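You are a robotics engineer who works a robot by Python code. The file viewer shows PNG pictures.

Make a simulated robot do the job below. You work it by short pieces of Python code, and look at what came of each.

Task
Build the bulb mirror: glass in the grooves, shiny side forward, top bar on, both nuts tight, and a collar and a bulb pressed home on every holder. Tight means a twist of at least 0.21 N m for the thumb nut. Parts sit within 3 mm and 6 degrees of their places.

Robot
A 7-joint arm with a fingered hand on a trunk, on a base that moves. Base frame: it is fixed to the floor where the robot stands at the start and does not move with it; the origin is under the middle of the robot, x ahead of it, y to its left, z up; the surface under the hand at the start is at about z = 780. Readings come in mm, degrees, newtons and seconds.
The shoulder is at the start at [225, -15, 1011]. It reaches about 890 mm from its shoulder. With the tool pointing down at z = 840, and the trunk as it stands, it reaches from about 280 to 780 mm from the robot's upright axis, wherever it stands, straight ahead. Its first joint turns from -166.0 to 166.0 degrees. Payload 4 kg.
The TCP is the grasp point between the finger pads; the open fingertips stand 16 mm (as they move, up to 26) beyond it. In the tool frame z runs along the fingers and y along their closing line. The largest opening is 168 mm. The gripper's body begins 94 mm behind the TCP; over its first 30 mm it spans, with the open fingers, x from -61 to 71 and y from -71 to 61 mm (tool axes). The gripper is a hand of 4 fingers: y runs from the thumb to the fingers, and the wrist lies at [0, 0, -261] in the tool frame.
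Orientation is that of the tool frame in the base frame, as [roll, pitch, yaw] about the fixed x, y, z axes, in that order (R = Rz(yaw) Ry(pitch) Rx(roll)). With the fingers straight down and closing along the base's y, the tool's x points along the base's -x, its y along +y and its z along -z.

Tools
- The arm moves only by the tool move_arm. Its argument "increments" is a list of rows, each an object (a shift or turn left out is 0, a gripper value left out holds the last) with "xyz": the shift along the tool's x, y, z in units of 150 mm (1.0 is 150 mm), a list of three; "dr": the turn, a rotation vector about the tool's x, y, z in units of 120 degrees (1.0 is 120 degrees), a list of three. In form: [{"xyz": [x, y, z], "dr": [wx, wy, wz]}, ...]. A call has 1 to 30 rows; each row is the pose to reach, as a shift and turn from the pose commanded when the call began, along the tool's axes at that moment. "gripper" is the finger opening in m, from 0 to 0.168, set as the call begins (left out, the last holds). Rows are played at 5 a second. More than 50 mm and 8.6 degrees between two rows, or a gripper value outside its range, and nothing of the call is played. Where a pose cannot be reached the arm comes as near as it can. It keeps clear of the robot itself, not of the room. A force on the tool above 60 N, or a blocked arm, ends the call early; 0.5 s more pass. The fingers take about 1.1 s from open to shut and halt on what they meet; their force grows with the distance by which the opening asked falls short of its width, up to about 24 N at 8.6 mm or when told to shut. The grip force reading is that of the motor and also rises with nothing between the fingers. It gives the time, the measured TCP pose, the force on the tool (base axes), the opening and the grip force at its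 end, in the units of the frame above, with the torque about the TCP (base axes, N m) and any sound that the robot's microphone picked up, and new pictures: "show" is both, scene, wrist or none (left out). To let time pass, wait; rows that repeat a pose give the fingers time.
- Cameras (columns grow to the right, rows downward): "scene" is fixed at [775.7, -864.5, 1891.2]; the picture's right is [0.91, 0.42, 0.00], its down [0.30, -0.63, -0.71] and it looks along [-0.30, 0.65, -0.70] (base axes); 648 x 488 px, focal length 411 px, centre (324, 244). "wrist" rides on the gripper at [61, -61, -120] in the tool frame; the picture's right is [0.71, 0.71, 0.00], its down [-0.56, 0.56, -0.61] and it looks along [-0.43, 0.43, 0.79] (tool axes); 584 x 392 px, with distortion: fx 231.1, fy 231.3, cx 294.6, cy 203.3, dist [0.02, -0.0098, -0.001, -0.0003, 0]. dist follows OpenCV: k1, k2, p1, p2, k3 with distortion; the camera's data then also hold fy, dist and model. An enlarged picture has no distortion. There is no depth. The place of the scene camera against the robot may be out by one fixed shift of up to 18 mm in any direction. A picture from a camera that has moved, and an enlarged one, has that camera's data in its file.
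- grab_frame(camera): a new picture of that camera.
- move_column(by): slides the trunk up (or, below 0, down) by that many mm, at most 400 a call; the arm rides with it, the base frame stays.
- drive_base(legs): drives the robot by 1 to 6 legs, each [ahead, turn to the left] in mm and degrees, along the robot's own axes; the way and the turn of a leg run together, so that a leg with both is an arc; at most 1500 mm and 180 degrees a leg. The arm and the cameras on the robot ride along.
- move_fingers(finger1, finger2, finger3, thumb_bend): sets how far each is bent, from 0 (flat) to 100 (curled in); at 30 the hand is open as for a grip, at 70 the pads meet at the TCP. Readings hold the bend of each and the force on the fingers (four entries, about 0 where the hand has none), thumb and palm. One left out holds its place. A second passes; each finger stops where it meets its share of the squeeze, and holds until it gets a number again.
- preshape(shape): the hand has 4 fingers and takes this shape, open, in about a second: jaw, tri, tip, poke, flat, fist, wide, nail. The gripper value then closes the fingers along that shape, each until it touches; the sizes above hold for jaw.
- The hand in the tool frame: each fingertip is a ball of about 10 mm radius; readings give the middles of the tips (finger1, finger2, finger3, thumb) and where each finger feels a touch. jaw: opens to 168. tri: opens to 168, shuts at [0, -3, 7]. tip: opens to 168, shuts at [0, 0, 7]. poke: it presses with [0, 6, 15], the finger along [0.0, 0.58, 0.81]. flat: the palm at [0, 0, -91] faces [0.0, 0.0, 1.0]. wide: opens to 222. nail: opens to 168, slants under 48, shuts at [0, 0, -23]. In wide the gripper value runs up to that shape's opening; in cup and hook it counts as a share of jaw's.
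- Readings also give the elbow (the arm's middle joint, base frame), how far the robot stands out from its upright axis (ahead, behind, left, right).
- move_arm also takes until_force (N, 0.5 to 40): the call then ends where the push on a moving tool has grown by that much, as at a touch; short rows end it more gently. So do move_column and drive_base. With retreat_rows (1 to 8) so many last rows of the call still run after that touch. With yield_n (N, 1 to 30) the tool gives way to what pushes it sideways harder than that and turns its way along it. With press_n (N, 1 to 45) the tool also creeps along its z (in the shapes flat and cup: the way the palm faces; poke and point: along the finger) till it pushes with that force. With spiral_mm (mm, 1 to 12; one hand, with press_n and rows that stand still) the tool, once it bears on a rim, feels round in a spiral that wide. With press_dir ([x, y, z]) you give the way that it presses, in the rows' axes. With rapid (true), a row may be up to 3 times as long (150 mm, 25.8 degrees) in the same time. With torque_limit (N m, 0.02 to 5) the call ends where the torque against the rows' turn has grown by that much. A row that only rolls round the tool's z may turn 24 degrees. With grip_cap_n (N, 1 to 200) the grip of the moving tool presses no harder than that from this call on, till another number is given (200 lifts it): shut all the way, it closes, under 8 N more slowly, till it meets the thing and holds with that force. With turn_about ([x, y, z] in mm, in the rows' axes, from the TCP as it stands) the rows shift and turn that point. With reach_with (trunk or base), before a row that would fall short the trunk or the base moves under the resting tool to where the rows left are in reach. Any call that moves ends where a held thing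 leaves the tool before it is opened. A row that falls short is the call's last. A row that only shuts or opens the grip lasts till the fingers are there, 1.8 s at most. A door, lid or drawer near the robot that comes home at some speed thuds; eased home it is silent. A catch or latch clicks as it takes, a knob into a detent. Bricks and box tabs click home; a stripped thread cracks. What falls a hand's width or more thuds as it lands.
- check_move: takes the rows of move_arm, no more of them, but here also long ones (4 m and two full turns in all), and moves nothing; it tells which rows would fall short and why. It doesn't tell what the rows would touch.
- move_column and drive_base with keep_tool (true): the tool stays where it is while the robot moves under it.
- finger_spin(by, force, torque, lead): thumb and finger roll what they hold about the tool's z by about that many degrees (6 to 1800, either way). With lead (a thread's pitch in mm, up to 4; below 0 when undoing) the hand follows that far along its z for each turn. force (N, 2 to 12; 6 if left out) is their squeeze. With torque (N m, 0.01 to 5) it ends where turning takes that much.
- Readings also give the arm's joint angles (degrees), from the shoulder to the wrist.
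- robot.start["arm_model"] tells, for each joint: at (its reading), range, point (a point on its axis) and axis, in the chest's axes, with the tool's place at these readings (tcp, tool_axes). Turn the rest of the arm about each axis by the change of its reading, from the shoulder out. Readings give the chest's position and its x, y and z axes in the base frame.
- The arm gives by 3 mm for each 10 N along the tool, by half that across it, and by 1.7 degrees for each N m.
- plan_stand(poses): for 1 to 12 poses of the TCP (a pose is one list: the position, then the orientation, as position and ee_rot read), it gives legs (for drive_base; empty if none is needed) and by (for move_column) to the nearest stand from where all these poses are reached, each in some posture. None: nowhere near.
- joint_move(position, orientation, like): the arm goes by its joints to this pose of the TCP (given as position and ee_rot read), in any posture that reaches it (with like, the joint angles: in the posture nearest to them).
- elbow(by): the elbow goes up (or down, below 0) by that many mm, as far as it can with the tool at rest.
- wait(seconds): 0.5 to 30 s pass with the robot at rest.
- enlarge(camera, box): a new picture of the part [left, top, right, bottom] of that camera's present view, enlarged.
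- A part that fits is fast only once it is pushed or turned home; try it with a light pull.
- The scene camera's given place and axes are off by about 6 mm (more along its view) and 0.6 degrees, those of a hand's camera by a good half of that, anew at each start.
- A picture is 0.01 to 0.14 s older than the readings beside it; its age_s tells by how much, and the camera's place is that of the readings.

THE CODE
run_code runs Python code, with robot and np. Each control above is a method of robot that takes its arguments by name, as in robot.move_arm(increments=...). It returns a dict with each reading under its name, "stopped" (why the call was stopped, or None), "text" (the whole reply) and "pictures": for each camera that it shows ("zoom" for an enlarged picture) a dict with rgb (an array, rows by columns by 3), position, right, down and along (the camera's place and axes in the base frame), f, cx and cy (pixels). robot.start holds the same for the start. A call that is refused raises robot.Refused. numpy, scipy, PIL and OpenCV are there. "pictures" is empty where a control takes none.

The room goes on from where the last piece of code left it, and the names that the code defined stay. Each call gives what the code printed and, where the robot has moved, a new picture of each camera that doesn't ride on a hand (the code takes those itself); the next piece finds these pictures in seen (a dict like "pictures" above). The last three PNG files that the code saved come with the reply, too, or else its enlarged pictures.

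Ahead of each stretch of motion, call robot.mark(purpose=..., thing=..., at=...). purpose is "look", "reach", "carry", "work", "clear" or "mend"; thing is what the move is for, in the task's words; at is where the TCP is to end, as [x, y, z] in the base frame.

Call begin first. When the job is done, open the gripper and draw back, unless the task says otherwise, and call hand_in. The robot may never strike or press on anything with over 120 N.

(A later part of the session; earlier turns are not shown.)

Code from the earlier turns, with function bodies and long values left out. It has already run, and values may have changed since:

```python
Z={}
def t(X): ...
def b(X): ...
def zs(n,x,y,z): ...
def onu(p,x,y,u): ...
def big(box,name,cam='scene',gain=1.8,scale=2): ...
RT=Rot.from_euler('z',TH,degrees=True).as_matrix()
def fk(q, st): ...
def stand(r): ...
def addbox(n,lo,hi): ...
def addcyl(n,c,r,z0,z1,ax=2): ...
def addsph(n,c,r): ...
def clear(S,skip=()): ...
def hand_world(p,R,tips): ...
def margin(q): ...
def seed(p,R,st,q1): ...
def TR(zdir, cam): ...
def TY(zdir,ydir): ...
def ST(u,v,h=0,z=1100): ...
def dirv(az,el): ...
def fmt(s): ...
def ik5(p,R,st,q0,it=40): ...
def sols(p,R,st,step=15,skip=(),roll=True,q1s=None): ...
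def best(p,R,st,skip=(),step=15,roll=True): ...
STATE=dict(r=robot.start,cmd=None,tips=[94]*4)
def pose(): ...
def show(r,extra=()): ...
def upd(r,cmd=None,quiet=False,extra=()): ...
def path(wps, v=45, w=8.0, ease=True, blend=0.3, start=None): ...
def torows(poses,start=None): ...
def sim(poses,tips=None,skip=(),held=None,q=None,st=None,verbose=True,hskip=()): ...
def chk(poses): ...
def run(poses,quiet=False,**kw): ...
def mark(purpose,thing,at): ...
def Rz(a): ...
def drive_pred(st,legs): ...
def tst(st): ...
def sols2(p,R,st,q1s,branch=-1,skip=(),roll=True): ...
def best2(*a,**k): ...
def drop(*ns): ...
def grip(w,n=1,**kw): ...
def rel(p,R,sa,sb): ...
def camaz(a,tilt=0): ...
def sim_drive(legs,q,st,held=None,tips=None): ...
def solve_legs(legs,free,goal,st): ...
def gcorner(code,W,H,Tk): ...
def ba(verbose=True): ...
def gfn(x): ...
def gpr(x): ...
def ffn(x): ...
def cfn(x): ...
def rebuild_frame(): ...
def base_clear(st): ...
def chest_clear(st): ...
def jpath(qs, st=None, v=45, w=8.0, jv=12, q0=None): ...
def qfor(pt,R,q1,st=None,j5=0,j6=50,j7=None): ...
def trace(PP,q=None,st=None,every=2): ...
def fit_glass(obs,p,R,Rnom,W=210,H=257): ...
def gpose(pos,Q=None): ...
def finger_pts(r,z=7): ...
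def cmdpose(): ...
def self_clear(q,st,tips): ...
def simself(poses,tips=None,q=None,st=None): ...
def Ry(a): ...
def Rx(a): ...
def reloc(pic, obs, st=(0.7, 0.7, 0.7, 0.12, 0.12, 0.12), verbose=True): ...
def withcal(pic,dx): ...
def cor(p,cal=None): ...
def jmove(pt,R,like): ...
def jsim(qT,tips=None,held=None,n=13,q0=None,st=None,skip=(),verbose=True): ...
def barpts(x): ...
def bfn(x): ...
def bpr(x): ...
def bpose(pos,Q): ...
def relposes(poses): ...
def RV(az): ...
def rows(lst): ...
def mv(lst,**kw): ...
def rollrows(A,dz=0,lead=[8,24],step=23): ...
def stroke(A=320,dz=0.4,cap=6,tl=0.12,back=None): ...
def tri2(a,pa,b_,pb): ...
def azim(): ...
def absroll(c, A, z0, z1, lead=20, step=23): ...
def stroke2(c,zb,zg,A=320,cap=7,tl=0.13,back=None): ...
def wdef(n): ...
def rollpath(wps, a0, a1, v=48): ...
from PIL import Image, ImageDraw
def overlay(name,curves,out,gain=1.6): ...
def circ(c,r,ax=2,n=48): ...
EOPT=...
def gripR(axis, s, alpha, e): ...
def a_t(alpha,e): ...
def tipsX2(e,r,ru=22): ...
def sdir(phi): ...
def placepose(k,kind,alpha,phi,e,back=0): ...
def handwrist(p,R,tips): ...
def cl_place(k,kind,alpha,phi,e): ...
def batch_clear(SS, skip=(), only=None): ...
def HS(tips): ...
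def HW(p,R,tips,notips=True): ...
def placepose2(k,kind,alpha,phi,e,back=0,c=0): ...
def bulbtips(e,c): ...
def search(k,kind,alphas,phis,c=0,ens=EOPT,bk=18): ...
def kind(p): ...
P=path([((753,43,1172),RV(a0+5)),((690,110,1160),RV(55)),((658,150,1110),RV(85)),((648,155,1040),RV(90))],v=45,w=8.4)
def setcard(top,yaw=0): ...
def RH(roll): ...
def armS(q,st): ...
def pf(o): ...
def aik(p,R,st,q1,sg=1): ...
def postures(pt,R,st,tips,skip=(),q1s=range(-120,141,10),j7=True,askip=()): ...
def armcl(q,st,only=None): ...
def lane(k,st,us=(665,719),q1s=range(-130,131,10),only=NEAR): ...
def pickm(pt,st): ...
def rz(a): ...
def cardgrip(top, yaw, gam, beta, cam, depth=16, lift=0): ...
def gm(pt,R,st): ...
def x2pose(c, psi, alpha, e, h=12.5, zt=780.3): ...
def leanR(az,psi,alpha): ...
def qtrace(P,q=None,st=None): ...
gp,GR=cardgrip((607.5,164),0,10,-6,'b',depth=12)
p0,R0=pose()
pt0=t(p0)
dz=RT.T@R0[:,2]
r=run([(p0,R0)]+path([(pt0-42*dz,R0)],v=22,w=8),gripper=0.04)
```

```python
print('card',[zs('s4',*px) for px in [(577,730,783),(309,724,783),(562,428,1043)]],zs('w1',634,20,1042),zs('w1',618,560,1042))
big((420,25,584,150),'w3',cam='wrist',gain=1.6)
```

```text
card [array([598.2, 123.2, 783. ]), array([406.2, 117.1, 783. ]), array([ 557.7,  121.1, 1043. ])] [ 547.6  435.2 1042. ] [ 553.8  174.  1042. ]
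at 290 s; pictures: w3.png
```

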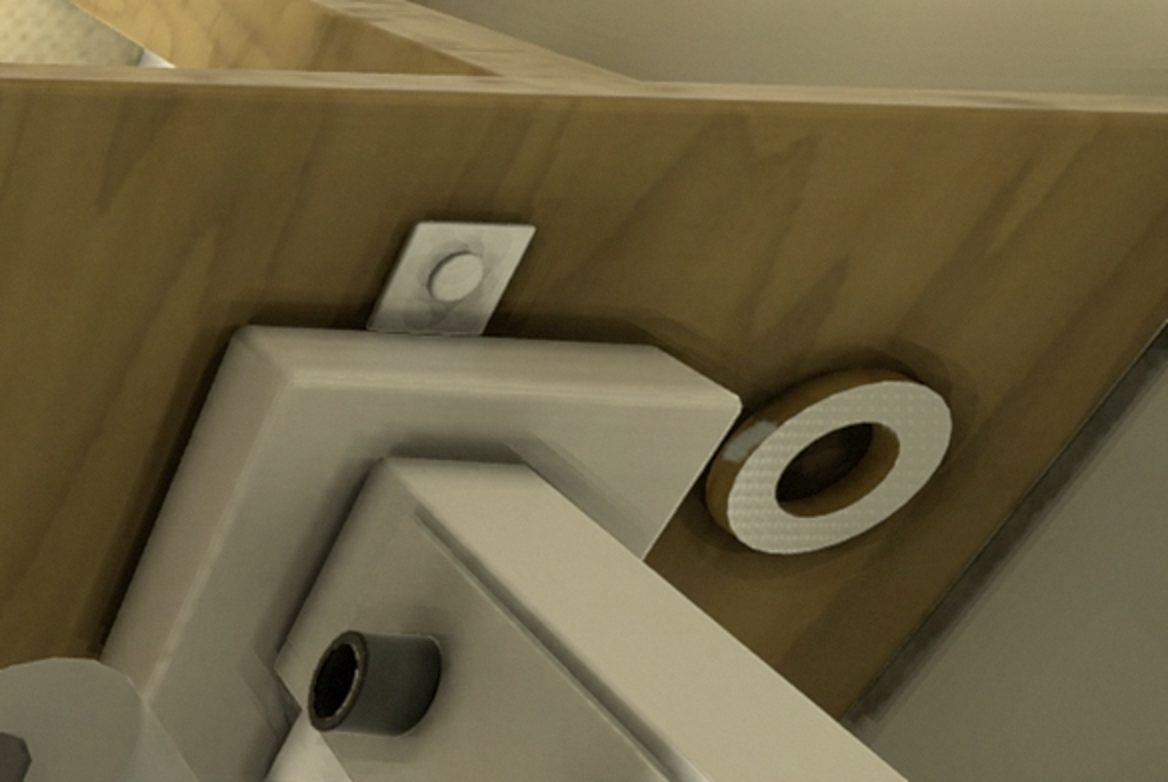

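```python
for n,px in dict(edge1=(100,80,780.3),edge2=(600,96,780.3),edge3=(1100,112,780.3),tabA=(417,222,782),tabB=(536,225,782),fbFb=(238,328,780.3),fbRb=(660,346,780.3),fbRt=(742,403,819),fbFt=(288,378,819),c8=(839,468,790.3),back1=(1165,325,780.3),back2=(845,718,780.3),postF=(385,459,819),postR=(525,464,819)).items(): print(n,zs('w3',*px))
print('L1',onu(cor(Z['w3']),337,683,722.3))
```

```text
edge1 [666.3 390.  780.3]
edge2 [764.6 389.3 780.3]
edge3 [855.2 388.5 780.3]
tabA [740.4 366.1 782. ]
tabB [764.1 366.3 782. ]
fbFb [713.6 343.3 780.3]
fbRb [802.6 343.4 780.3]
fbRt [800.7 343.1 819. ]
fbFt [713.1 343.7 819. ]
c8 [846.7 322.7 790.3]
back1 [894.8 351.6 780.3]
back2 [894.3 259.7 780.3]
postF [739.6 328.4 819. ]
postR [767.3 329.  819. ]
L1 [722.3 304.  874.1]
at 290 s; pictures: none, as the robot has not moved
```

```python
setcard((552,331),1.7)
addbox('fbase',(712.5,13,780),(802,344.5,820)); addbox('tabL',(740,344,780),(765,367,786)); addbox('wall',(900,-2000,0),(1200,2000,2500))
addbox('postL',(737,279,817),(768,329.5,1079)); addbox('table',(336,-684,700),(896,389,780.5))
C8=np.array([848.,322.]); addcyl('c8',C8,19.2,780,790.3)
st=stand(STATE['r'])
RD=leanR(90,118,25)
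def tipTCP(R,tip,W): return t(b(np.array(W,float))-R@np.array(tip,float))
pd=tipTCP(RD,(0,-11,6.5),(*C8,799)); print(pd,clear(HW(b(pd),RD,[11]*4)[:45],skip=('c8','table'))[:3])
for o in postures(pd,RD,st,[11]*4,skip=('c8','table'),q1s=range(-80,-9,10))[:4]: print(pf(o))
ph=np.array([815,385,858.])
for o in postures(ph,RD,st,[11]*4,q1s=range(-80,-9,10))[:4]: print(pf(o))
qh=aik(b(ph),RD,st,-48); print(qh)
x=jsim(qh,tips=[20]*4)
P=path([(pd+[0,12,30],RD),(pd+[0,0,16],RD)],v=25,w=8,start=(b(ph),RD)); s=sim(P,tips=[11]*4,q=qh)
```

```text
[854.  317.5 809.3] [(5.5, 'wall', 3), (9.5, 'fbase', 33), (14.7, 'postL', 28)]
q[-50, 13, 68, 55, 44, 53, 46] arm 33 bar self 221 marg 40 hand 6 wall
q[-60, 25, 75, 42, 49, 56, 37] arm 27 card self 213 marg 35 hand 6 wall
q[-40, 0, 66, 59, 43, 53, 50] arm 26 bar self 222 marg 41 hand 6 wall
q[-30, -14, 67, 58, 44, 54, 52] arm 22 bar self 219 marg 40 hand 6 wall
None
Traceback (most recent call last):
  File "code165", line 13, in <module>
    x=jsim(qh,tips=[20]*4)
  File "code82", line 15, in jsim
    q=q0+(qT-q0)*s_;S,p_,R_=arm_spheres(q,st);tp=tips or STATE['tips']
          ~~^~~
TypeError: unsupported operand type(s) for -: 'NoneType' and 'float'
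at 290 s; pictures: none, as the robot has not moved
```

```python
st2=ST(242,25.8,0,1095.4); print(chest_clear(st2),base_clear(st2))
e=EOPT['low']
for nm,(pt,R,tips) in dict(drag0=(pd,RD,[11]*4),drag1=(pd+[-12,50,0],RD,[11]*4),hover=(pd+[-5,45,45],RD,[11]*4),
      pinch=(*x2pose((836,370),112,20,e),tipsX2(e,43,11)),pinchup=(x2pose((836,370),112,20,e)[0]+[-15,20,45],x2pose((836,370),112,20,e)[1],tipsX2(e,37,11))).items():
    print(nm,np.round(pt),clear(HW(b(pt),R,tips)[:45],skip=('c8','table'))[:2])
    for o in postures(pt,R,st2,tips,skip=('c8','table'),q1s=range(-80,-29,10))[:3]: print('    ',pf(o))
```

```text
(33.0, 'card', 6) 27.19999999999999
drag0 [854. 318. 809.] [(5.5, 'wall', 3), (9.5, 'fbase', 33)]
     q[-70, 37, 67, 56, 42, 51, 44] arm 34 postL self 224 marg 42 hand 6 wall
     q[-60, 24, 62, 67, 39, 48, 51] arm 30 bar self 230 marg 45 hand 6 wall
     q[-50, 11, 59, 72, 38, 47, 56] arm 24 bar self 232 marg 46 hand 6 wall
drag1 [842. 368. 809.] [(8.1, 'fbase', 24), (17.5, 'wall', 3)]
     q[-60, 18, 68, 54, 45, 55, 49] arm 45 card self 218 marg 39 hand 8 fbase
     q[-50, 5, 65, 60, 43, 54, 55] arm 42 card self 221 marg 41 hand 8 fbase
     q[-40, -9, 65, 62, 43, 55, 58] arm 24 card self 220 marg 41 hand 8 fbase
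hover [849. 363. 854.] [(10.5, 'wall', 3), (27.5, 'postL', 23)]
     q[-60, 18, 66, 49, 54, 60, 39] arm 53 card self 204 marg 30 hand 10 wall
     q[-50, 5, 62, 58, 50, 58, 46] arm 42 card self 210 marg 34 hand 10 wall
     q[-40, -8, 61, 59, 50, 59, 49] arm 24 card self 209 marg 34 hand 10 wall
pinch [844. 349. 808.] [(3.4, 'wall', 13), (15.3, 'fbase', 37)]
     q[-60, 23, 65, 59, 36, 56, 29] arm 37 bar self 225 marg 48 hand 3 wall
     q[-70, 35, 72, 45, 43, 61, 20] arm 36 card self 215 marg 41 hand 3 wall
     q[-50, 10, 62, 65, 34, 54, 35] arm 30 bar self 228 marg 50 hand 3 wall
pinchup [829. 369. 853.] [(18.4, 'wall', 13), (24.5, 'postL', 23)]
     q[-60, 20, 60, 59, 42, 61, 26] arm 59 wall self 215 marg 42 hand 18 wall
     q[-70, 31, 70, 39, 56, 67, 9] arm 44 card self 196 marg 28 hand 18 wall
     q[-50, 7, 57, 65, 39, 60, 32] arm 42 card self 219 marg 45 hand 18 wall
at 290 s; pictures: none, as the robot has not moved
```

```python
def jchk(qs,st=None,tips=None,held=None,skip=(),n=15,askip=(),hskip=(),show_=False):
    st=stand(STATE['r']) if st is None else st; tips=tips or STATE['tips']
    wa=wh=wo=(1e9,); ws=1e9; T=[]
    for a,c in zip(qs[:-1],qs[1:]):
        a=np.array(a,float); c=np.array(c,float)
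        for s_ in np.linspace(0,1,n)[1:]:
            q=a+(c-a)*s_; p,R=fk(q,st)[:2]; T.append(t(p))
            ca=clear(armS(q,st),skip=askip)[0]; ch=clear(hand_world(p,R,tips),skip=tuple(skip)+tuple(hskip))[0]
            wa=min(wa,ca+(round(s_,2),)); wh=min(wh,ch+(round(s_,2),)); ws=min(ws,self_clear(q,st,tips))
            if held is not None:
                H=held.copy(); H[:,:3]=p+held[:,:3]@R.T; wo=min(wo,clear(H,skip=skip)[0]+(round(s_,2),))
    if show_: print(np.round(T).astype(int).tolist())
    return dict(arm=wa,hand=wh,held=wo,self=ws)
q0=np.array(STATE['r']['joint angles'])
for pt in ((800,390,865),(790,395,880),(770,400,890),(740,410,900)):
    for q1 in (-55,-62):
        qh=aik(b(np.array(pt,float)),RD,st,q1)
        if qh is not None: print(pt,q1,qh.round(),jchk([q0,qh],tips=[29]*4))
```

```text
(770, 400, 890) -55 [-55.   4.  59.  57.  58.  63.  43.] {'arm': (72.3, 'card', 2, np.float64(0.07)), 'hand': (6.6, 'card', 37, np.float64(0.07)), 'held': (1000000000.0,), 'self': 147}
(770, 400, 890) -62 [-62.  13.  62.  50.  63.  64.  36.] {'arm': (73.2, 'card', 2, np.float64(0.07)), 'hand': (7.0, 'card', 37, np.float64(0.07)), 'held': (1000000000.0,), 'self': 149}
(740, 410, 900) -55 [-55.   1.  52.  66.  54.  62.  50.] {'arm': (67.1, 'card', 18, np.float64(1.0)), 'hand': (0.9, 'card', 37, np.float64(0.14)), 'held': (1000000000.0,), 'self': 144}
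(740, 410, 900) -62 [-62.  10.  54.  63.  56.  62.  47.] {'arm': (65.7, 'card', 18, np.float64(1.0)), 'hand': (1.9, 'card', 37, np.float64(0.14)), 'held': (1000000000.0,), 'self': 145}
at 290 s; pictures: none, as the robot has not moved
```

```python
mark('reach','collar behind the frame',pd)
p0,R0=pose(); pt0=t(p0)
P=path([(pt0+[45,12,2],leanR(90,60,6))],v=30,w=8); Q,e_=qtrace(P); print(Q.round())
r=run(P,gripper=0.006); STATE['tips']=[11]*4
q0=np.array(r['joint angles']); qh=aik(b(np.array([775,395,885.])),RD,st,-58); c=jchk([q0,qh],tips=[11]*4); print(qh.round(),c)
if c['hand'][0]>8 and c['arm'][0]>15:
    r=jmove((775,395,885),RD,qh)
    r=robot.drive_base(legs=[[35,0]]); upd(r); print(tst(stand(r)))
    big((150,60,450,300),'w2',cam='wrist',gain=1.6)
```

```text
[[-50.  13.  -2. 106. -31.  87. 113.]
 [-46.   6.  -2. 106. -23.  87. 108.]
 [-41.  -6.  -2. 104.  -9.  85. 100.]
 [-38. -13.  -0. 103.   2.  84.  93.]
 [-36. -16.   0. 102.   7.  84.  90.]]
t=291.0 stop: None | tcp [ 590.1  352.9 1076. ] z [-0.053, -0.095, -0.994] y [0.709, -0.705, 0.03] | F [ 0.7 -0.6 -0.7] T [-0.01, 0.0, 0.0] | w 7.4 gf 0.2 [0.0, 0.0, 0.1, 0.0, 0.0, 0.0] | q [-37, -17, 0, 102, 9, 85, 90] cz 1095.4
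    joints allow a turn about the tool's z of : [160.0, -350.0]
    stops so far : 1
[-58.   9.  59.  56.  57.  62.  42.] {'arm': (52.0, 'card', 2, np.float64(0.07)), 'hand': (33.8, 'postL', 23, np.float64(1.0)), 'held': (1000000000.0,), 'self': 188}
t=293.3 stop: None | tcp [776.8 394.6 884.6] z [0.195, -0.372, -0.908] y [0.667, -0.629, 0.4] | F [-0.2  0.5  0.2] T [0.02, 0.0, 0.03] | w 5.6 gf 0.1 [0.0, 0.0, 0.1, 0.0, 0.0, 0.0] | q [-58, 9, 59, 57, 56, 62, 43] cz 1094.9
    stops so far : 1
t=294.6 stop: None | tcp [809.  396.  884.7] z [0.196, -0.37, -0.908] y [0.667, -0.628, 0.4] | F [-0.9 -0.2 -0.1] T [-0.02, 0.01, 0.04] | w 5.6 gf 0.1 [0.1, 0.1, 0.0, 0.0, 0.0, 0.0] | q [-58, 9, 59, 57, 56, 62, 43] cz 1094.7
    stops so far : 1
[ 243.5   26.6    0.1 1094.7]
at 295 s; pictures: scene, w2.png
```

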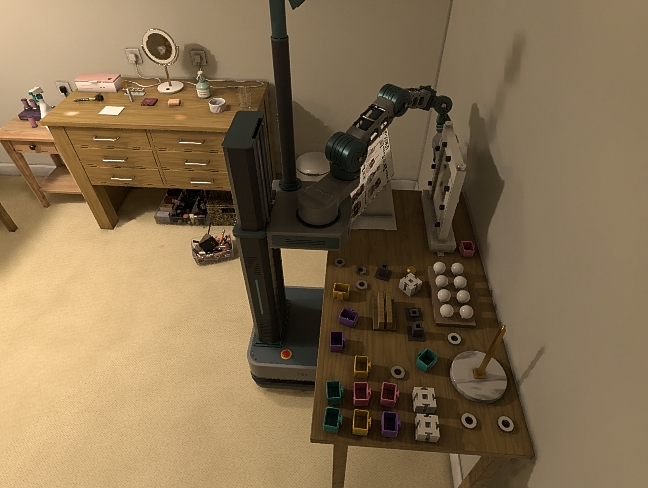

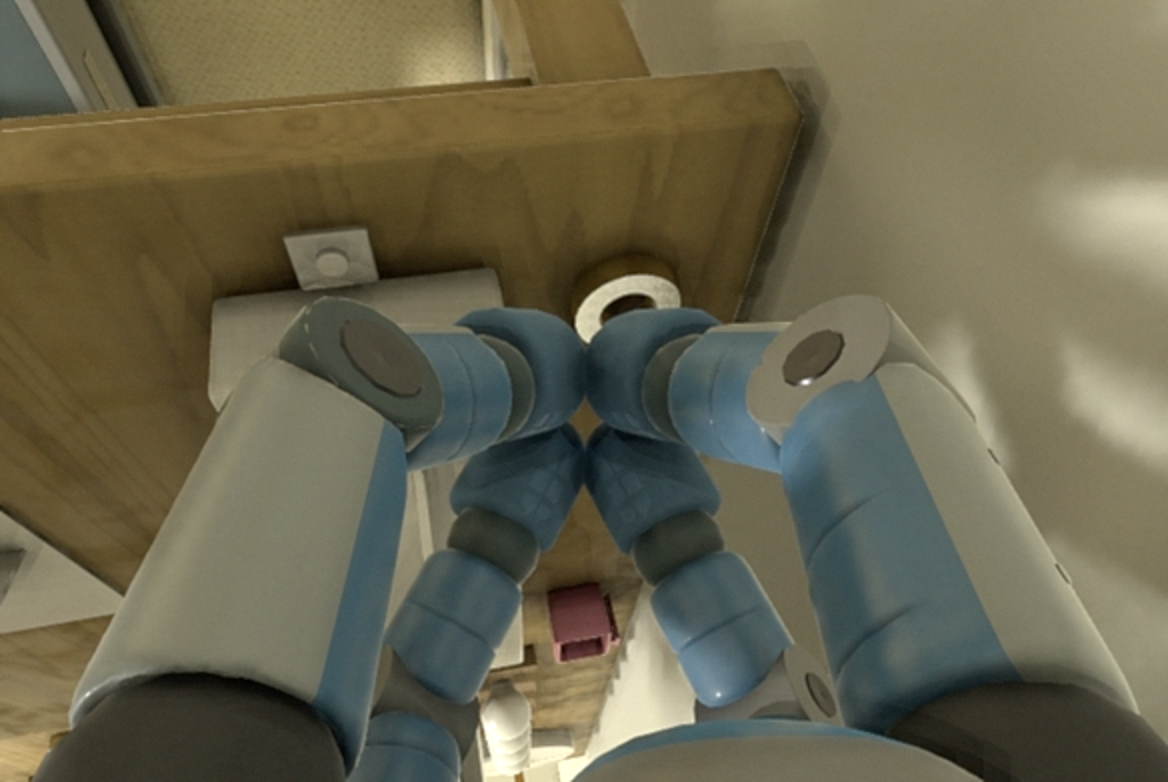

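```python
print(zs('w2',803,113,780.3),zs('w2',495,268,780.3),zs('w2',366,228,782),zs('w2',100,185,780.3))
for c in ((847,322),):
    overlay('w2',[(circ((*c,790.3),19.1),'red'),(circ((*c,790.3),10.4),'red'),(circ((*c,780.3),19.1),'lime')],'o1.png',gain=1.6)
Image.open('o1.png').crop((480,200,780,400)).resize((1200,800),Image.LANCZOS).save('o1.png')
```

```text
[895.8 388.8 780.3] [802.9 341.6 780.3] [765.3 365.4 782. ] [701.  387.4 780.3]
at 295 s; pictures: o1.png
```

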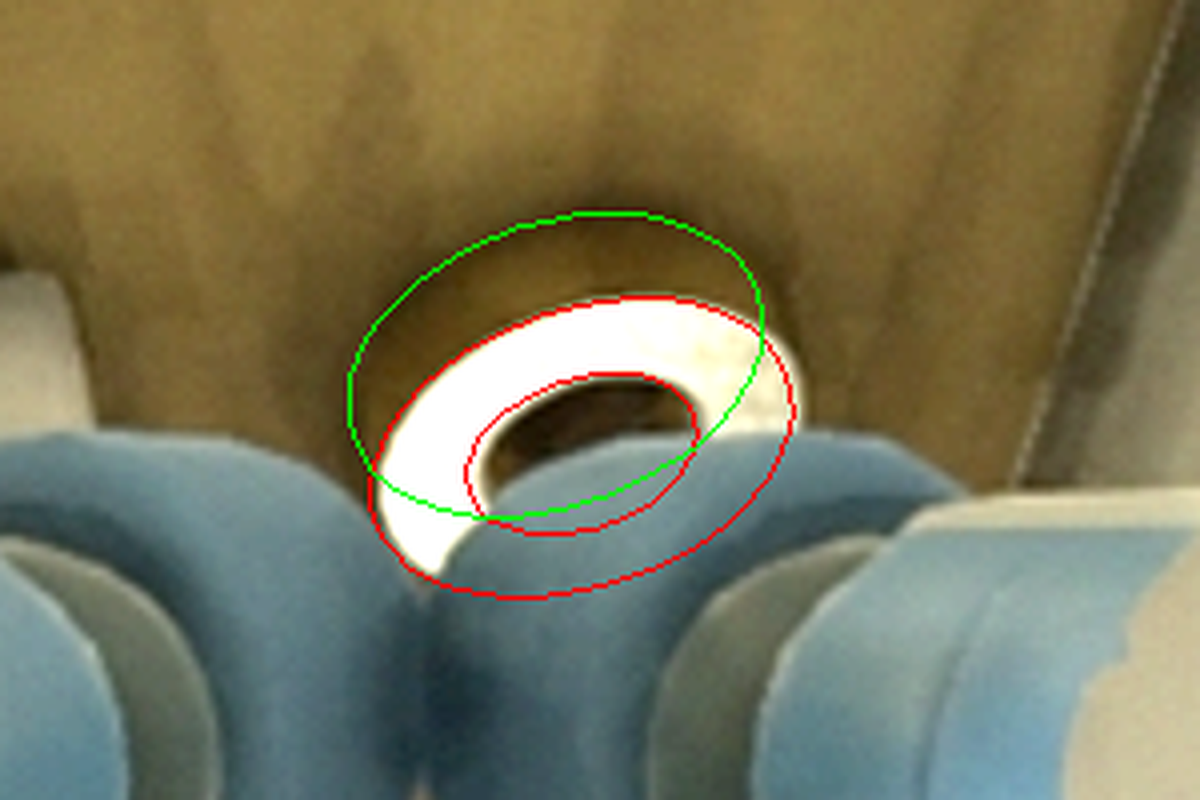

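```python
C8=np.array([847.7,321.5]); pd=tipTCP(RD,(0,-12,6.5),(*C8,800))
P=path([(pd+[-6,30,42],RD),(pd+[0,0,10],RD)],v=28,w=8); s=sim(P,tips=[12]*4,skip=('c8',))
r=run(P)
big((200,100,400,260),'w2',cam='wrist',gain=1.8)
r=run(path([(pd+[0,0,-8],RD)],v=2,w=8,ease=False),until_force=3)
print(r['touch'])
big((200,100,400,260),'w1',cam='wrist',gain=1.8)
```

```text
sim rows 6 err 0.0001 margin 31 arm (29.2, 'bar', 15, 5) hand (4.5, 'wall', 3, 5) held  q [-59, 23, 60, 68, 39, 49, 51]
t=296.3 stop: None | tcp [854.4 317.4 821.2] z [0.199, -0.372, -0.907] y [0.667, -0.626, 0.404] | F [ 1.   0.7 -0.4] T [-0.01, 0.0, -0.04] | w 5.6 gf 0.2 [0.1, 0.0, 0.0, 0.0, 0.0, 0.0] | q [-58, 22, 60, 69, 39, 48, 51] cz 1094.7
    joints allow a turn about the tool's z of : [170.0, -230.0]
    stops so far : 1
t=298.5 stop: stopped in row 9: the force on the tool changed by as much as was asked; the commanded pose now lies on the row's line, as far along as the tool got | tcp [852.5 316.1 810.1] z [0.198, -0.371, -0.907] y [0.667, -0.628, 0.402] | F [0.2 0.6 0.5] T [0.03, -0.02, 0.01] | w 5.6 gf 0.1 [1.6, 0.0, 0.0, 0.1, 0.1, 0.0] | q [-58, 22, 61, 69, 38, 47, 52] cz 1094.7
    touch : [[10.4, -3.7, 13.1], None, None, None]
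    joints allow a turn about the tool's z of : [170.0, -230.0]
    stops so far : 1
    stopped in row 9 : the force on the tool changed by as much as was asked; the commanded pose now lies on the row's line, as far along as the tool got
[[10.4, -3.7, 13.1], None, None, None]
at 298 s; pictures: scene, w2.png, w1.png
```

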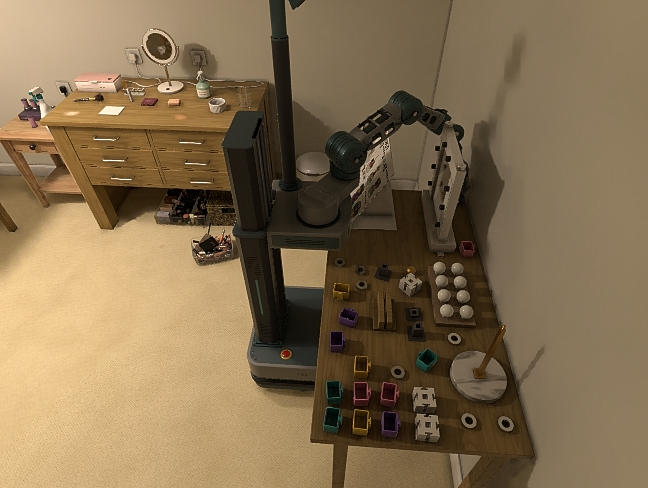

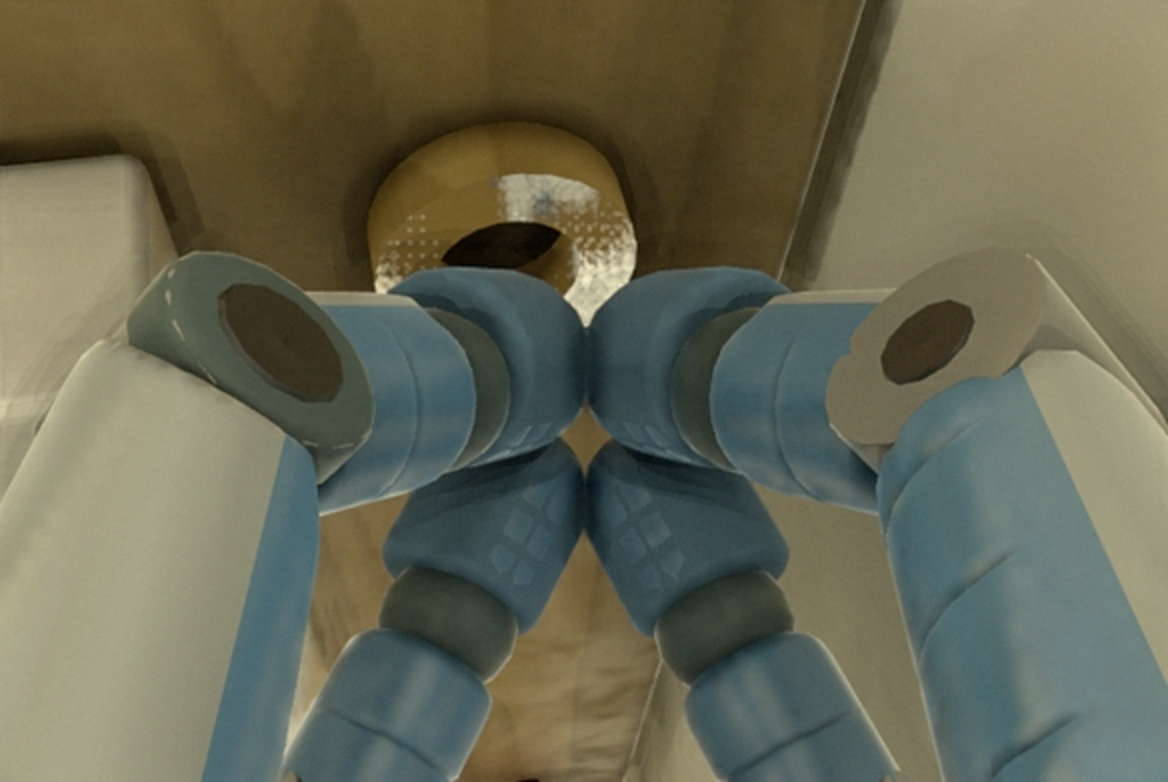

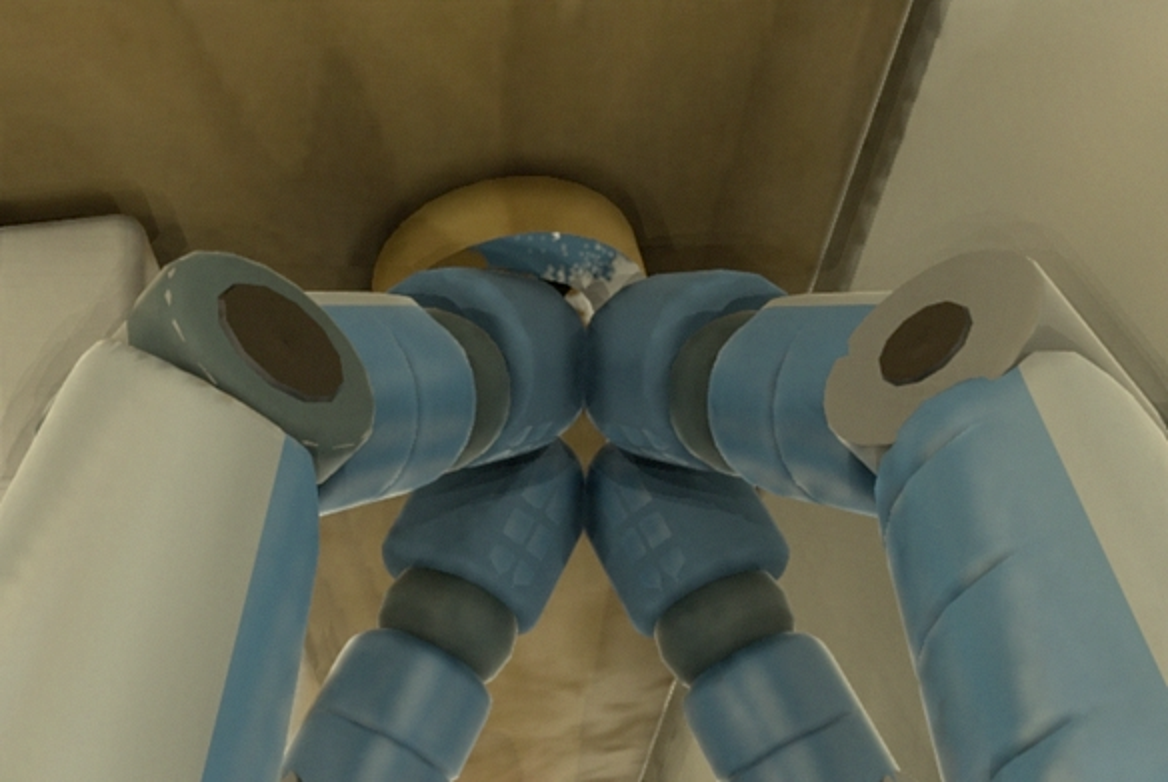

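```python
p0,R0=pose(); pt0=t(p0)
mark('work','collar behind the frame',pt0+[-16,50,0])
down=(R0.T@np.array([0,0,-1.])).tolist()
P=path([(pt0+[-5,28,-0.7],R0),(pt0+[-16,49,-0.7],R0)],v=8,w=8); sim(P,tips=[12]*4,skip=('c8',))
r=run(P,press_n=3,press_dir=down)
print(r['touch'])
big((200,100,400,260),'w1',cam='wrist',gain=1.8)
```

```text
sim rows 9 err 0.0002 margin 42 arm (30.7, 'bar', 15, 0) hand (4.8, 'fbase', 24, 7) held  q [-59, 16, 65, 61, 42, 53, 53]
t=300.7 stop: None | tcp [837.9 366.5 809.9] z [0.203, -0.372, -0.906] y [0.661, -0.631, 0.407] | F [ 0.7 -0.3  4.6] T [0.04, -0.05, -0.03] | w 5.5 gf 0.1 [4.7, 0.0, 0.0, 0.1, 0.0, 0.0] | q [-58, 15, 65, 61, 43, 53, 53] cz 1094.7
    touch : [[11.6, -5.1, 15.5], None, None, None]
    joints allow a turn about the tool's z of : [160.0, -230.0]
    stops so far : 1
[[11.6, -5.1, 15.5], None, None, None]
at 301 s; pictures: scene, w1.png
```

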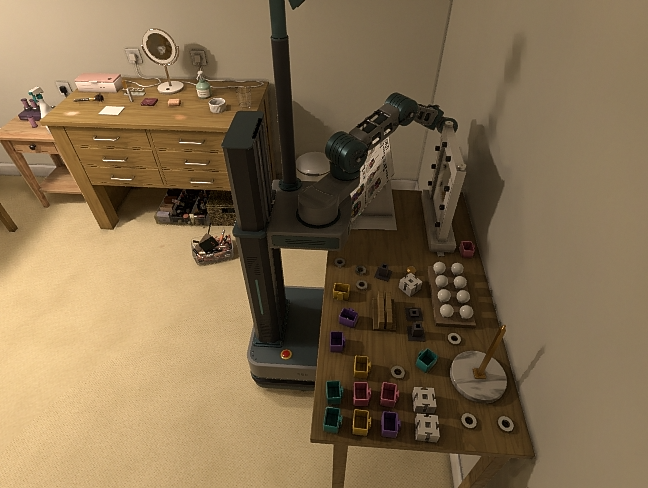

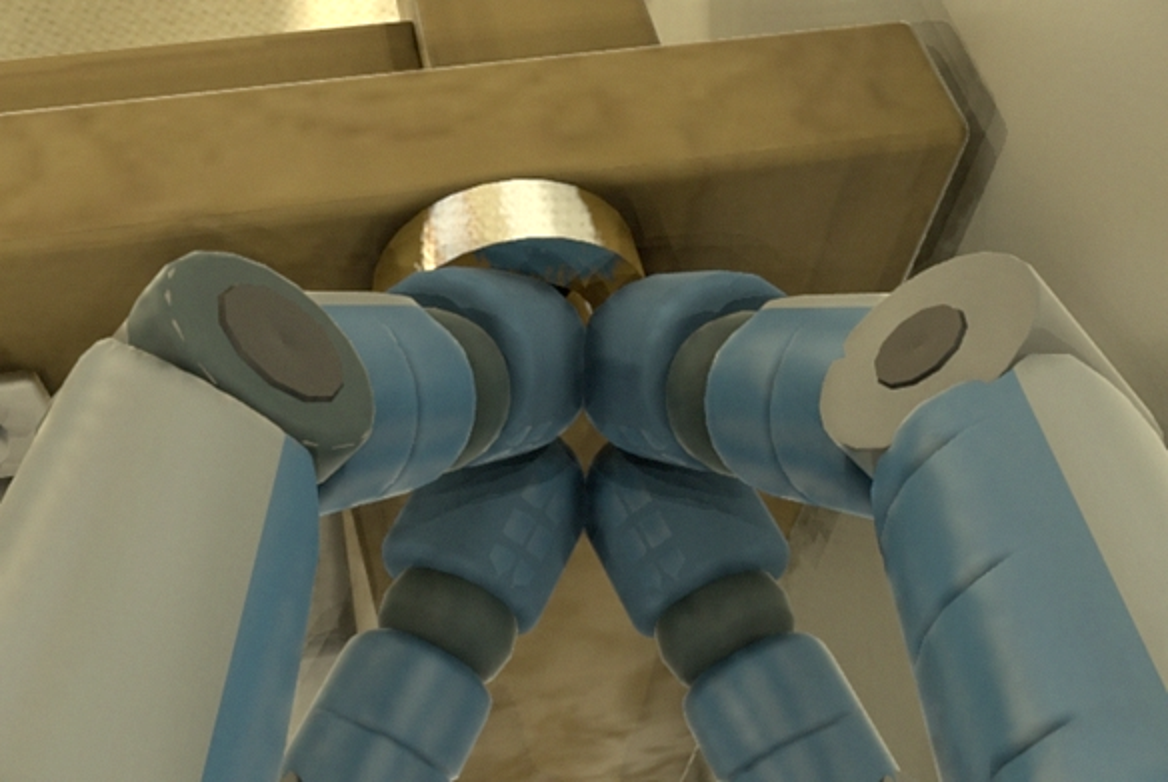

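```python
p0,R0=pose(); pt0=t(p0)
C8=np.array([833.,371.5]); addcyl('c8',C8,19.2,780,790.3); st=stand(STATE['r'])
for psi in (104,108,112):
    pp,R2=x2pose(C8,psi,20,e,h=10.5); print(psi,pp.round(1),clear(HW(b(pp),R2,tipsX2(e,45,12))[:45],skip=('c8','table'))[:3])
pp,R2=x2pose(C8,109,20,e,h=10.5)
mark('reach','collar behind the frame',pp)
P=path([(pt0+[0,-2,12],R0),(pp+[0,0,20],R2)],v=15,w=7); sim(P[1:],tips=[12]*4,skip=('c8',))
r=run(P)
r=robot.move_fingers(finger1=53,thumb_bend=53); upd(r,extra=('fingertips','bend')); STATE['tips']=[45,12,12,45]
big((200,100,400,260),'w1',cam='wrist',gain=1.8)
```

```text
104 [838.4 350.  805.8] [(9.6, 'wall', 13), (11.4, 'fbase', 24), (24.1, 'tabL', 35)]
108 [839.9 350.4 805.8] [(7.5, 'wall', 13), (13.6, 'fbase', 24), (22.7, 'tabL', 35)]
112 [841.3 350.9 805.8] [(5.6, 'wall', 13), (16.0, 'fbase', 24), (21.8, 'tabL', 35)]
sim rows 5 err 0.0001 margin 41 arm (35.5, 'bar', 15, 4) hand (7.0, 'wall', 13, 4) held  q [-53, 14, 60, 64, 37, 58, 34]
t=302.7 stop: None | tcp [840.  348.8 824.3] z [0.109, -0.324, -0.94] y [0.886, -0.397, 0.24] | F [ 0.  -0.5  1. ] T [-0.02, -0.0, -0.01] | w 5.4 gf 0.0 [0.1, 0.0, 0.1, 0.0, 0.1, 0.0] | q [-52, 13, 61, 64, 37, 58, 34] cz 1094.7
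    joints allow a turn about the tool's z of : [180.0, -210.0]
    stops so far : 1
t=303.9 stop: None | tcp [839.9 348.9 824.3] z [0.11, -0.325, -0.939] y [0.885, -0.398, 0.241] | F [-0.7  0.9 -0.3] T [0.0, -0.02, -0.02] | w 28.9 gf 0.1 [0.1, 0.0, 0.1, 0.0, 0.0, 0.0] | q [-53, 14, 61, 64, 37, 58, 34] cz 1094.7
    mean force : [-0.1, 0.16, -0.1]
    stops so far : 1
    fingertips [[24.9, 0.0, 6.7], [-0.2, 12.6, 7.4], [-13.3, 0.2, 6.8], [-0.3, -37.2, 5.4]]
    bend [63.0, 68.0, 68.0, 57.0]
at 304 s; pictures: scene, w1.png
```

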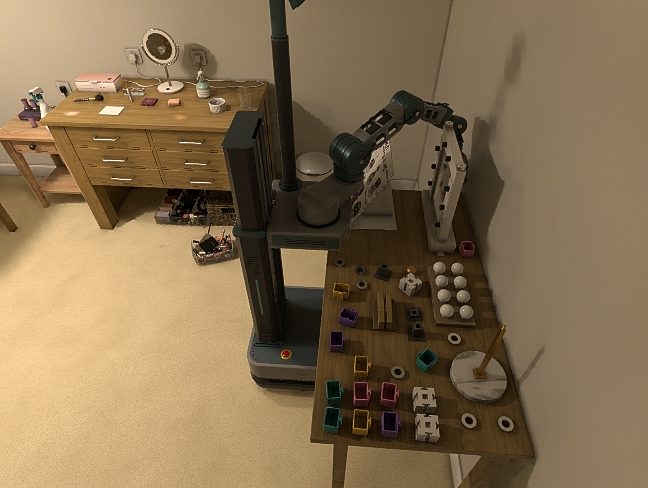

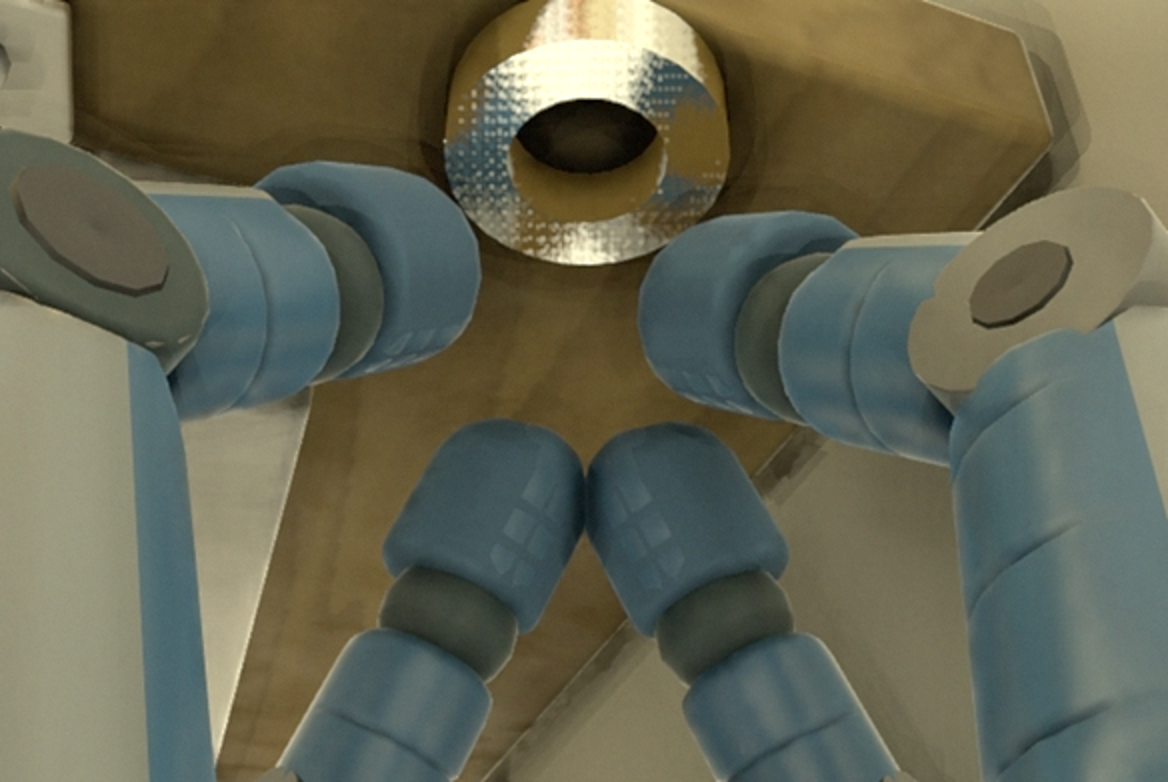

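```python
r=robot.wait(seconds=0.5); upd(r,extra=('fingertips','bend')); print(r['text'][:200])
big((200,70,400,260),'w1',cam='wrist',gain=1.8)
```

```text
t=304.4 stop: None | tcp [839.9 348.9 824.3] z [0.11, -0.325, -0.939] y [0.885, -0.398, 0.241] | F [ 0.7 -0.2 -0.5] T [0.0, 0.01, 0.0] | w 39.1 gf 0.1 [0.0, 0.0, 0.0, 0.0, 0.0, 0.0] | q [-53, 14, 61, 64, 37, 58, 34] cz 1094.7
    mean force : [-0.48, 0.05, -0.04]
    stops so far : 1
    fingertips [[30.8, 0.3, 7.1], [-0.2, 12.6, 7.4], [-13.3, 0.2, 6.8], [0.1, -45.3, 5.4]]
    bend [60.0, 68.0, 68.0, 53.0]
clock: 304.4
position: [653.6, 632.4, 824.3]
ee_rot: [165.6, 14.1, 83.7]
wrist_force: [0.7, 0.1, -0.5]
mean force: [-0.48, 0.05, -0.04]
wrist_torque: [0.0, 0.01, 0.0]
width: 39.1
gripper_force: 0.1
sh
at 304 s; pictures: scene, w1.png
```

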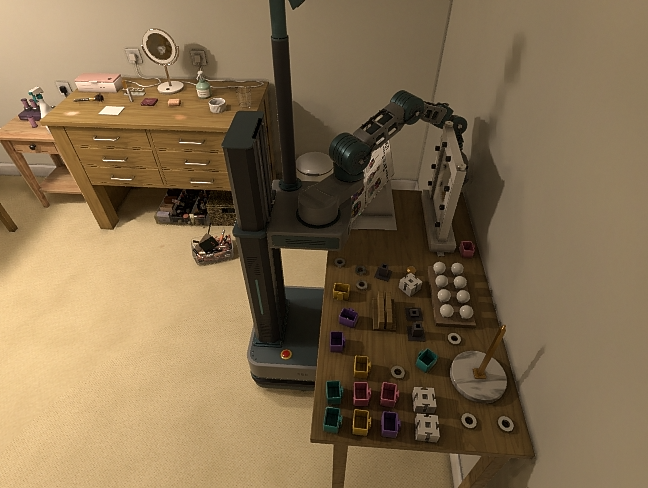

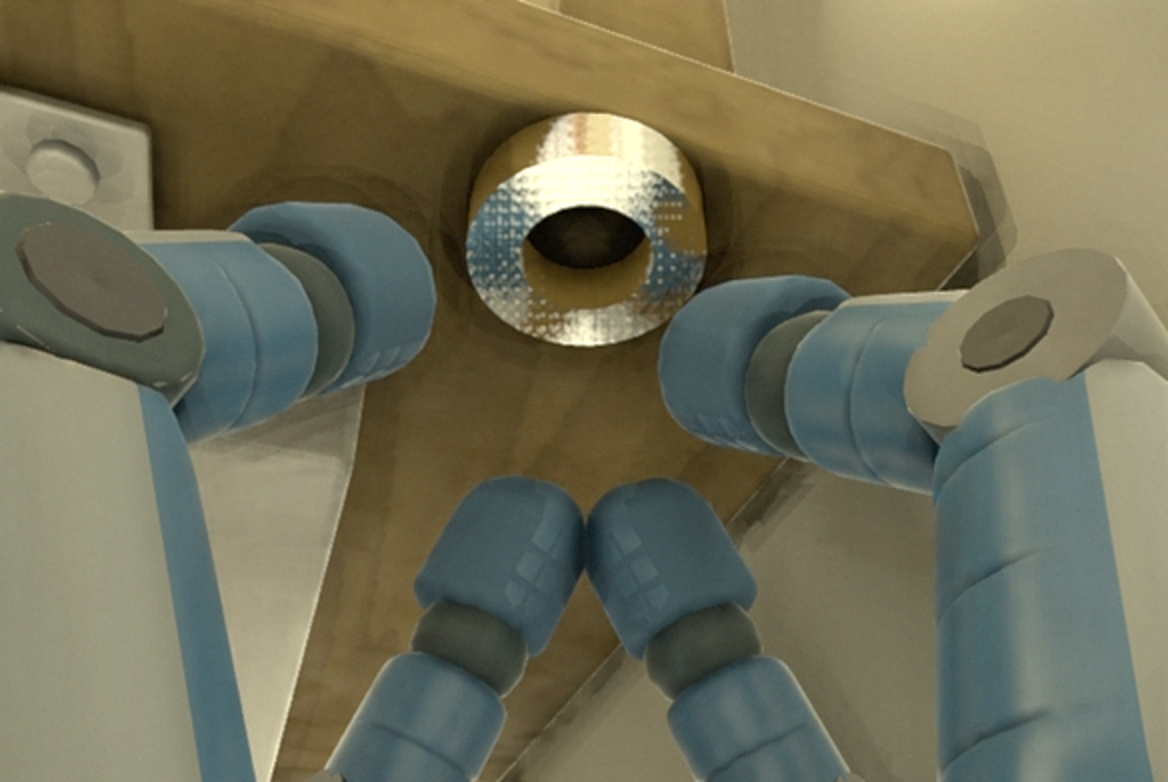

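```python
c=zs('w1',586,252,790.3); print(c, np.linalg.norm(zs('w1',466,252,790.3)-zs('w1',706,252,790.3)))
r=robot.wait(seconds=1.2); upd(r,extra=('fingertips','bend'))
pp,R2=x2pose(c[:2],109,20,e,h=10.5); print(pp)
if r['fingertips'][0][0]>42:
    r=run(path([(pp+[0,0,7],R2)],v=10,w=8))
    r=run(path([(pp+[0,0,-3],R2)],v=1.5,w=8,ease=False),until_force=2.5)
    print(r['touch'],r['fingertips'])
big((200,70,400,260),'w1',cam='wrist',gain=1.8)
```

```text
[831.8 372.9 790.3] 37.53610514784516
t=305.6 stop: None | tcp [839.9 348.9 824.3] z [0.11, -0.325, -0.939] y [0.885, -0.398, 0.241] | F [ 0.9  0.7 -0.2] T [0.01, -0.03, 0.02] | w 48.3 gf 0.2 [0.0, 0.0, 0.1, 0.0, 0.0, 0.1] | q [-53, 14, 61, 64, 37, 58, 34] cz 1094.7
    mean force : [0.03, 0.22, -0.1]
    stops so far : 1
    fingertips [[45.2, 0.0, 5.5], [-0.2, 12.6, 7.4], [-13.3, 0.2, 6.8], [0.1, -45.3, 5.4]]
    bend [53.0, 68.0, 68.0, 53.0]
[839.  351.9 805.8]
t=306.4 stop: None | tcp [840.7 352.8 812.8] z [0.108, -0.328, -0.939] y [0.885, -0.397, 0.241] | F [ 0.1 -0.  -0.9] T [-0.03, 0.01, 0.0] | w 48.8 gf 0.0 [0.0, 0.0, 0.0, 0.1, 0.0, 0.0] | q [-52, 13, 63, 62, 36, 57, 35] cz 1094.7
    joints allow a turn about the tool's z of : [180.0, -210.0]
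    stops so far : 1
t=308.0 stop: stopped in row 5: the force on the tool changed by as much as was asked; the commanded pose now lies on the row's line, as far along as the tool got | tcp [838.4 352.9 809.8] z [0.107, -0.323, -0.94] y [0.885, -0.399, 0.238] | F [ 1.6 -0.3  2.7] T [0.03, 0.12, -0.02] | w 49.2 gf 2.0 [0.0, 0.1, 0.0, 0.0, 3.5, 0.0] | q [-53, 14, 62, 63, 35, 56, 36] cz 1094.8
    touch : [None, None, None, [5.9, -48.0, 18.1]]
    joints allow a turn about the tool's z of : [180.0, -210.0]
    stops so far : 1
    stopped in row 5 : the force on the tool changed by as much as was asked; the commanded pose now lies on the row's line, as far along as the tool got
[None, None, None, [5.9, -48.0, 18.1]] [[46.5, -0.5, 6.8], [-0.2, 12.6, 7.4], [-13.3, 0.2, 6.8], [0.4, -45.1, 7.4]]
at 308 s; pictures: scene, w1.png
```

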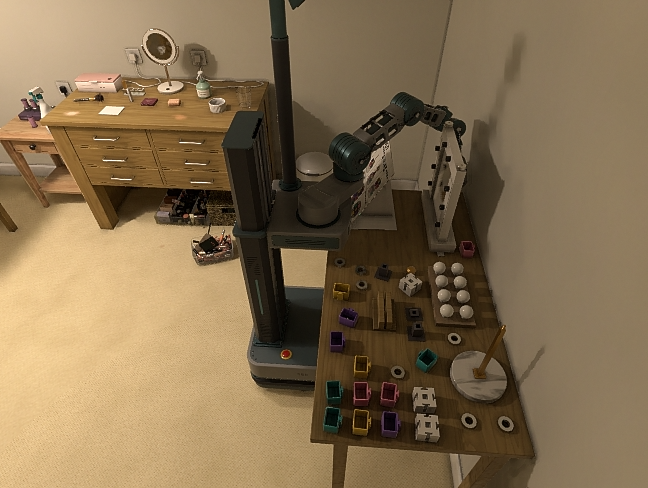

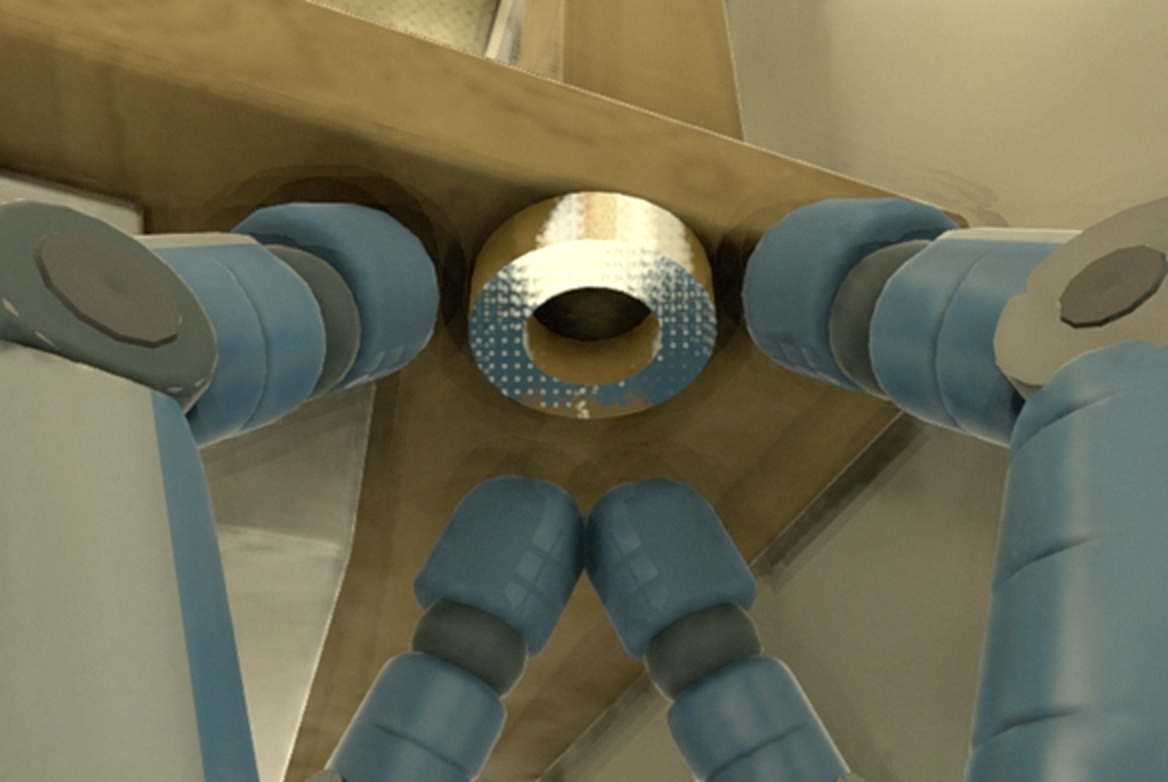

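```python
r=robot.move_fingers(finger1=55.6,thumb_bend=55.6); upd(r,extra=('fingertips','bend'))
p0,R0=pose(); down=(R0.T@np.array([0,0,-1.]))
r=mv([tuple(down*z) for z in (1,2,3,4,5)],until_force=3,grip_cap_n=10)
print(r['touch'],r['fingertips'])
r=robot.move_fingers(finger1=66,thumb_bend=66); upd(r,extra=('fingertips','bend'))
big((200,70,400,260),'w1',cam='wrist',gain=1.8)
```

```text
t=309.3 stop: None | tcp [838.4 352.2 808.6] z [0.11, -0.326, -0.939] y [0.886, -0.396, 0.241] | F [1.2 0.3 1. ] T [0.03, 0.01, -0.01] | w 43.5 gf 0.0 [0.3, 0.0, 0.0, 0.0, 0.0, 0.0] | q [-53, 14, 62, 63, 36, 56, 36] cz 1094.7
    mean force : [0.39, 0.18, 1.01]
    stops so far : 1
    fingertips [[40.3, -0.4, 6.9], [-0.2, 12.6, 7.4], [-13.3, 0.2, 6.8], [0.8, -42.5, 6.4]]
    bend [55.0, 68.0, 68.0, 55.0]
t=310.7 stop: stopped in row 5: the force on the tool changed by as much as was asked; the commanded pose now lies on the row's line, as far along as the tool got | tcp [838.  352.2 808.4] z [0.109, -0.324, -0.94] y [0.886, -0.397, 0.24] | F [ 0.6 -1.2  3.6] T [0.04, 0.0, -0.01] | w 43.3 gf 1.7 [1.5, 0.0, 0.0, 0.0, 1.7, 0.0] | q [-53, 14, 62, 64, 35, 56, 36] cz 1094.7
    touch : [[42.3, -5.6, 18.2], None, None, [6.5, -44.6, 18.1]]
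    joints allow a turn about the tool's z of : [180.0, -210.0]
    stops so far : 1
    stopped in row 5 : the force on the tool changed by as much as was asked; the commanded pose now lies on the row's line, as far along as the tool got
[[42.3, -5.6, 18.2], None, None, [6.5, -44.6, 18.1]] [[40.3, -0.4, 6.9], [-0.2, 12.6, 7.4], [-13.3, 0.2, 6.8], [0.8, -42.5, 6.4]]
t=311.7 stop: None | tcp [837.  352.5 808.5] z [0.107, -0.318, -0.942] y [0.887, -0.396, 0.235] | F [-1.7  1.2  4.4] T [0.08, 0.18, 0.02] | w 39.4 gf 2.1 [0.0, 0.0, 0.0, 0.1, 4.8, 0.1] | q [-53, 14, 62, 64, 35, 56, 36] cz 1094.7
    mean force : [-1.12, -0.13, 4.65]
    touch : [None, None, None, [6.1, -41.6, 19.1]]
    stops so far : 1
    fingertips [[38.2, 0.1, 7.4], [-0.2, 12.6, 7.4], [-13.3, 0.2, 6.8], [0.3, -39.0, 8.1]]
    bend [56.0, 68.0, 68.0, 58.0]
at 312 s; pictures: scene, w1.png
```

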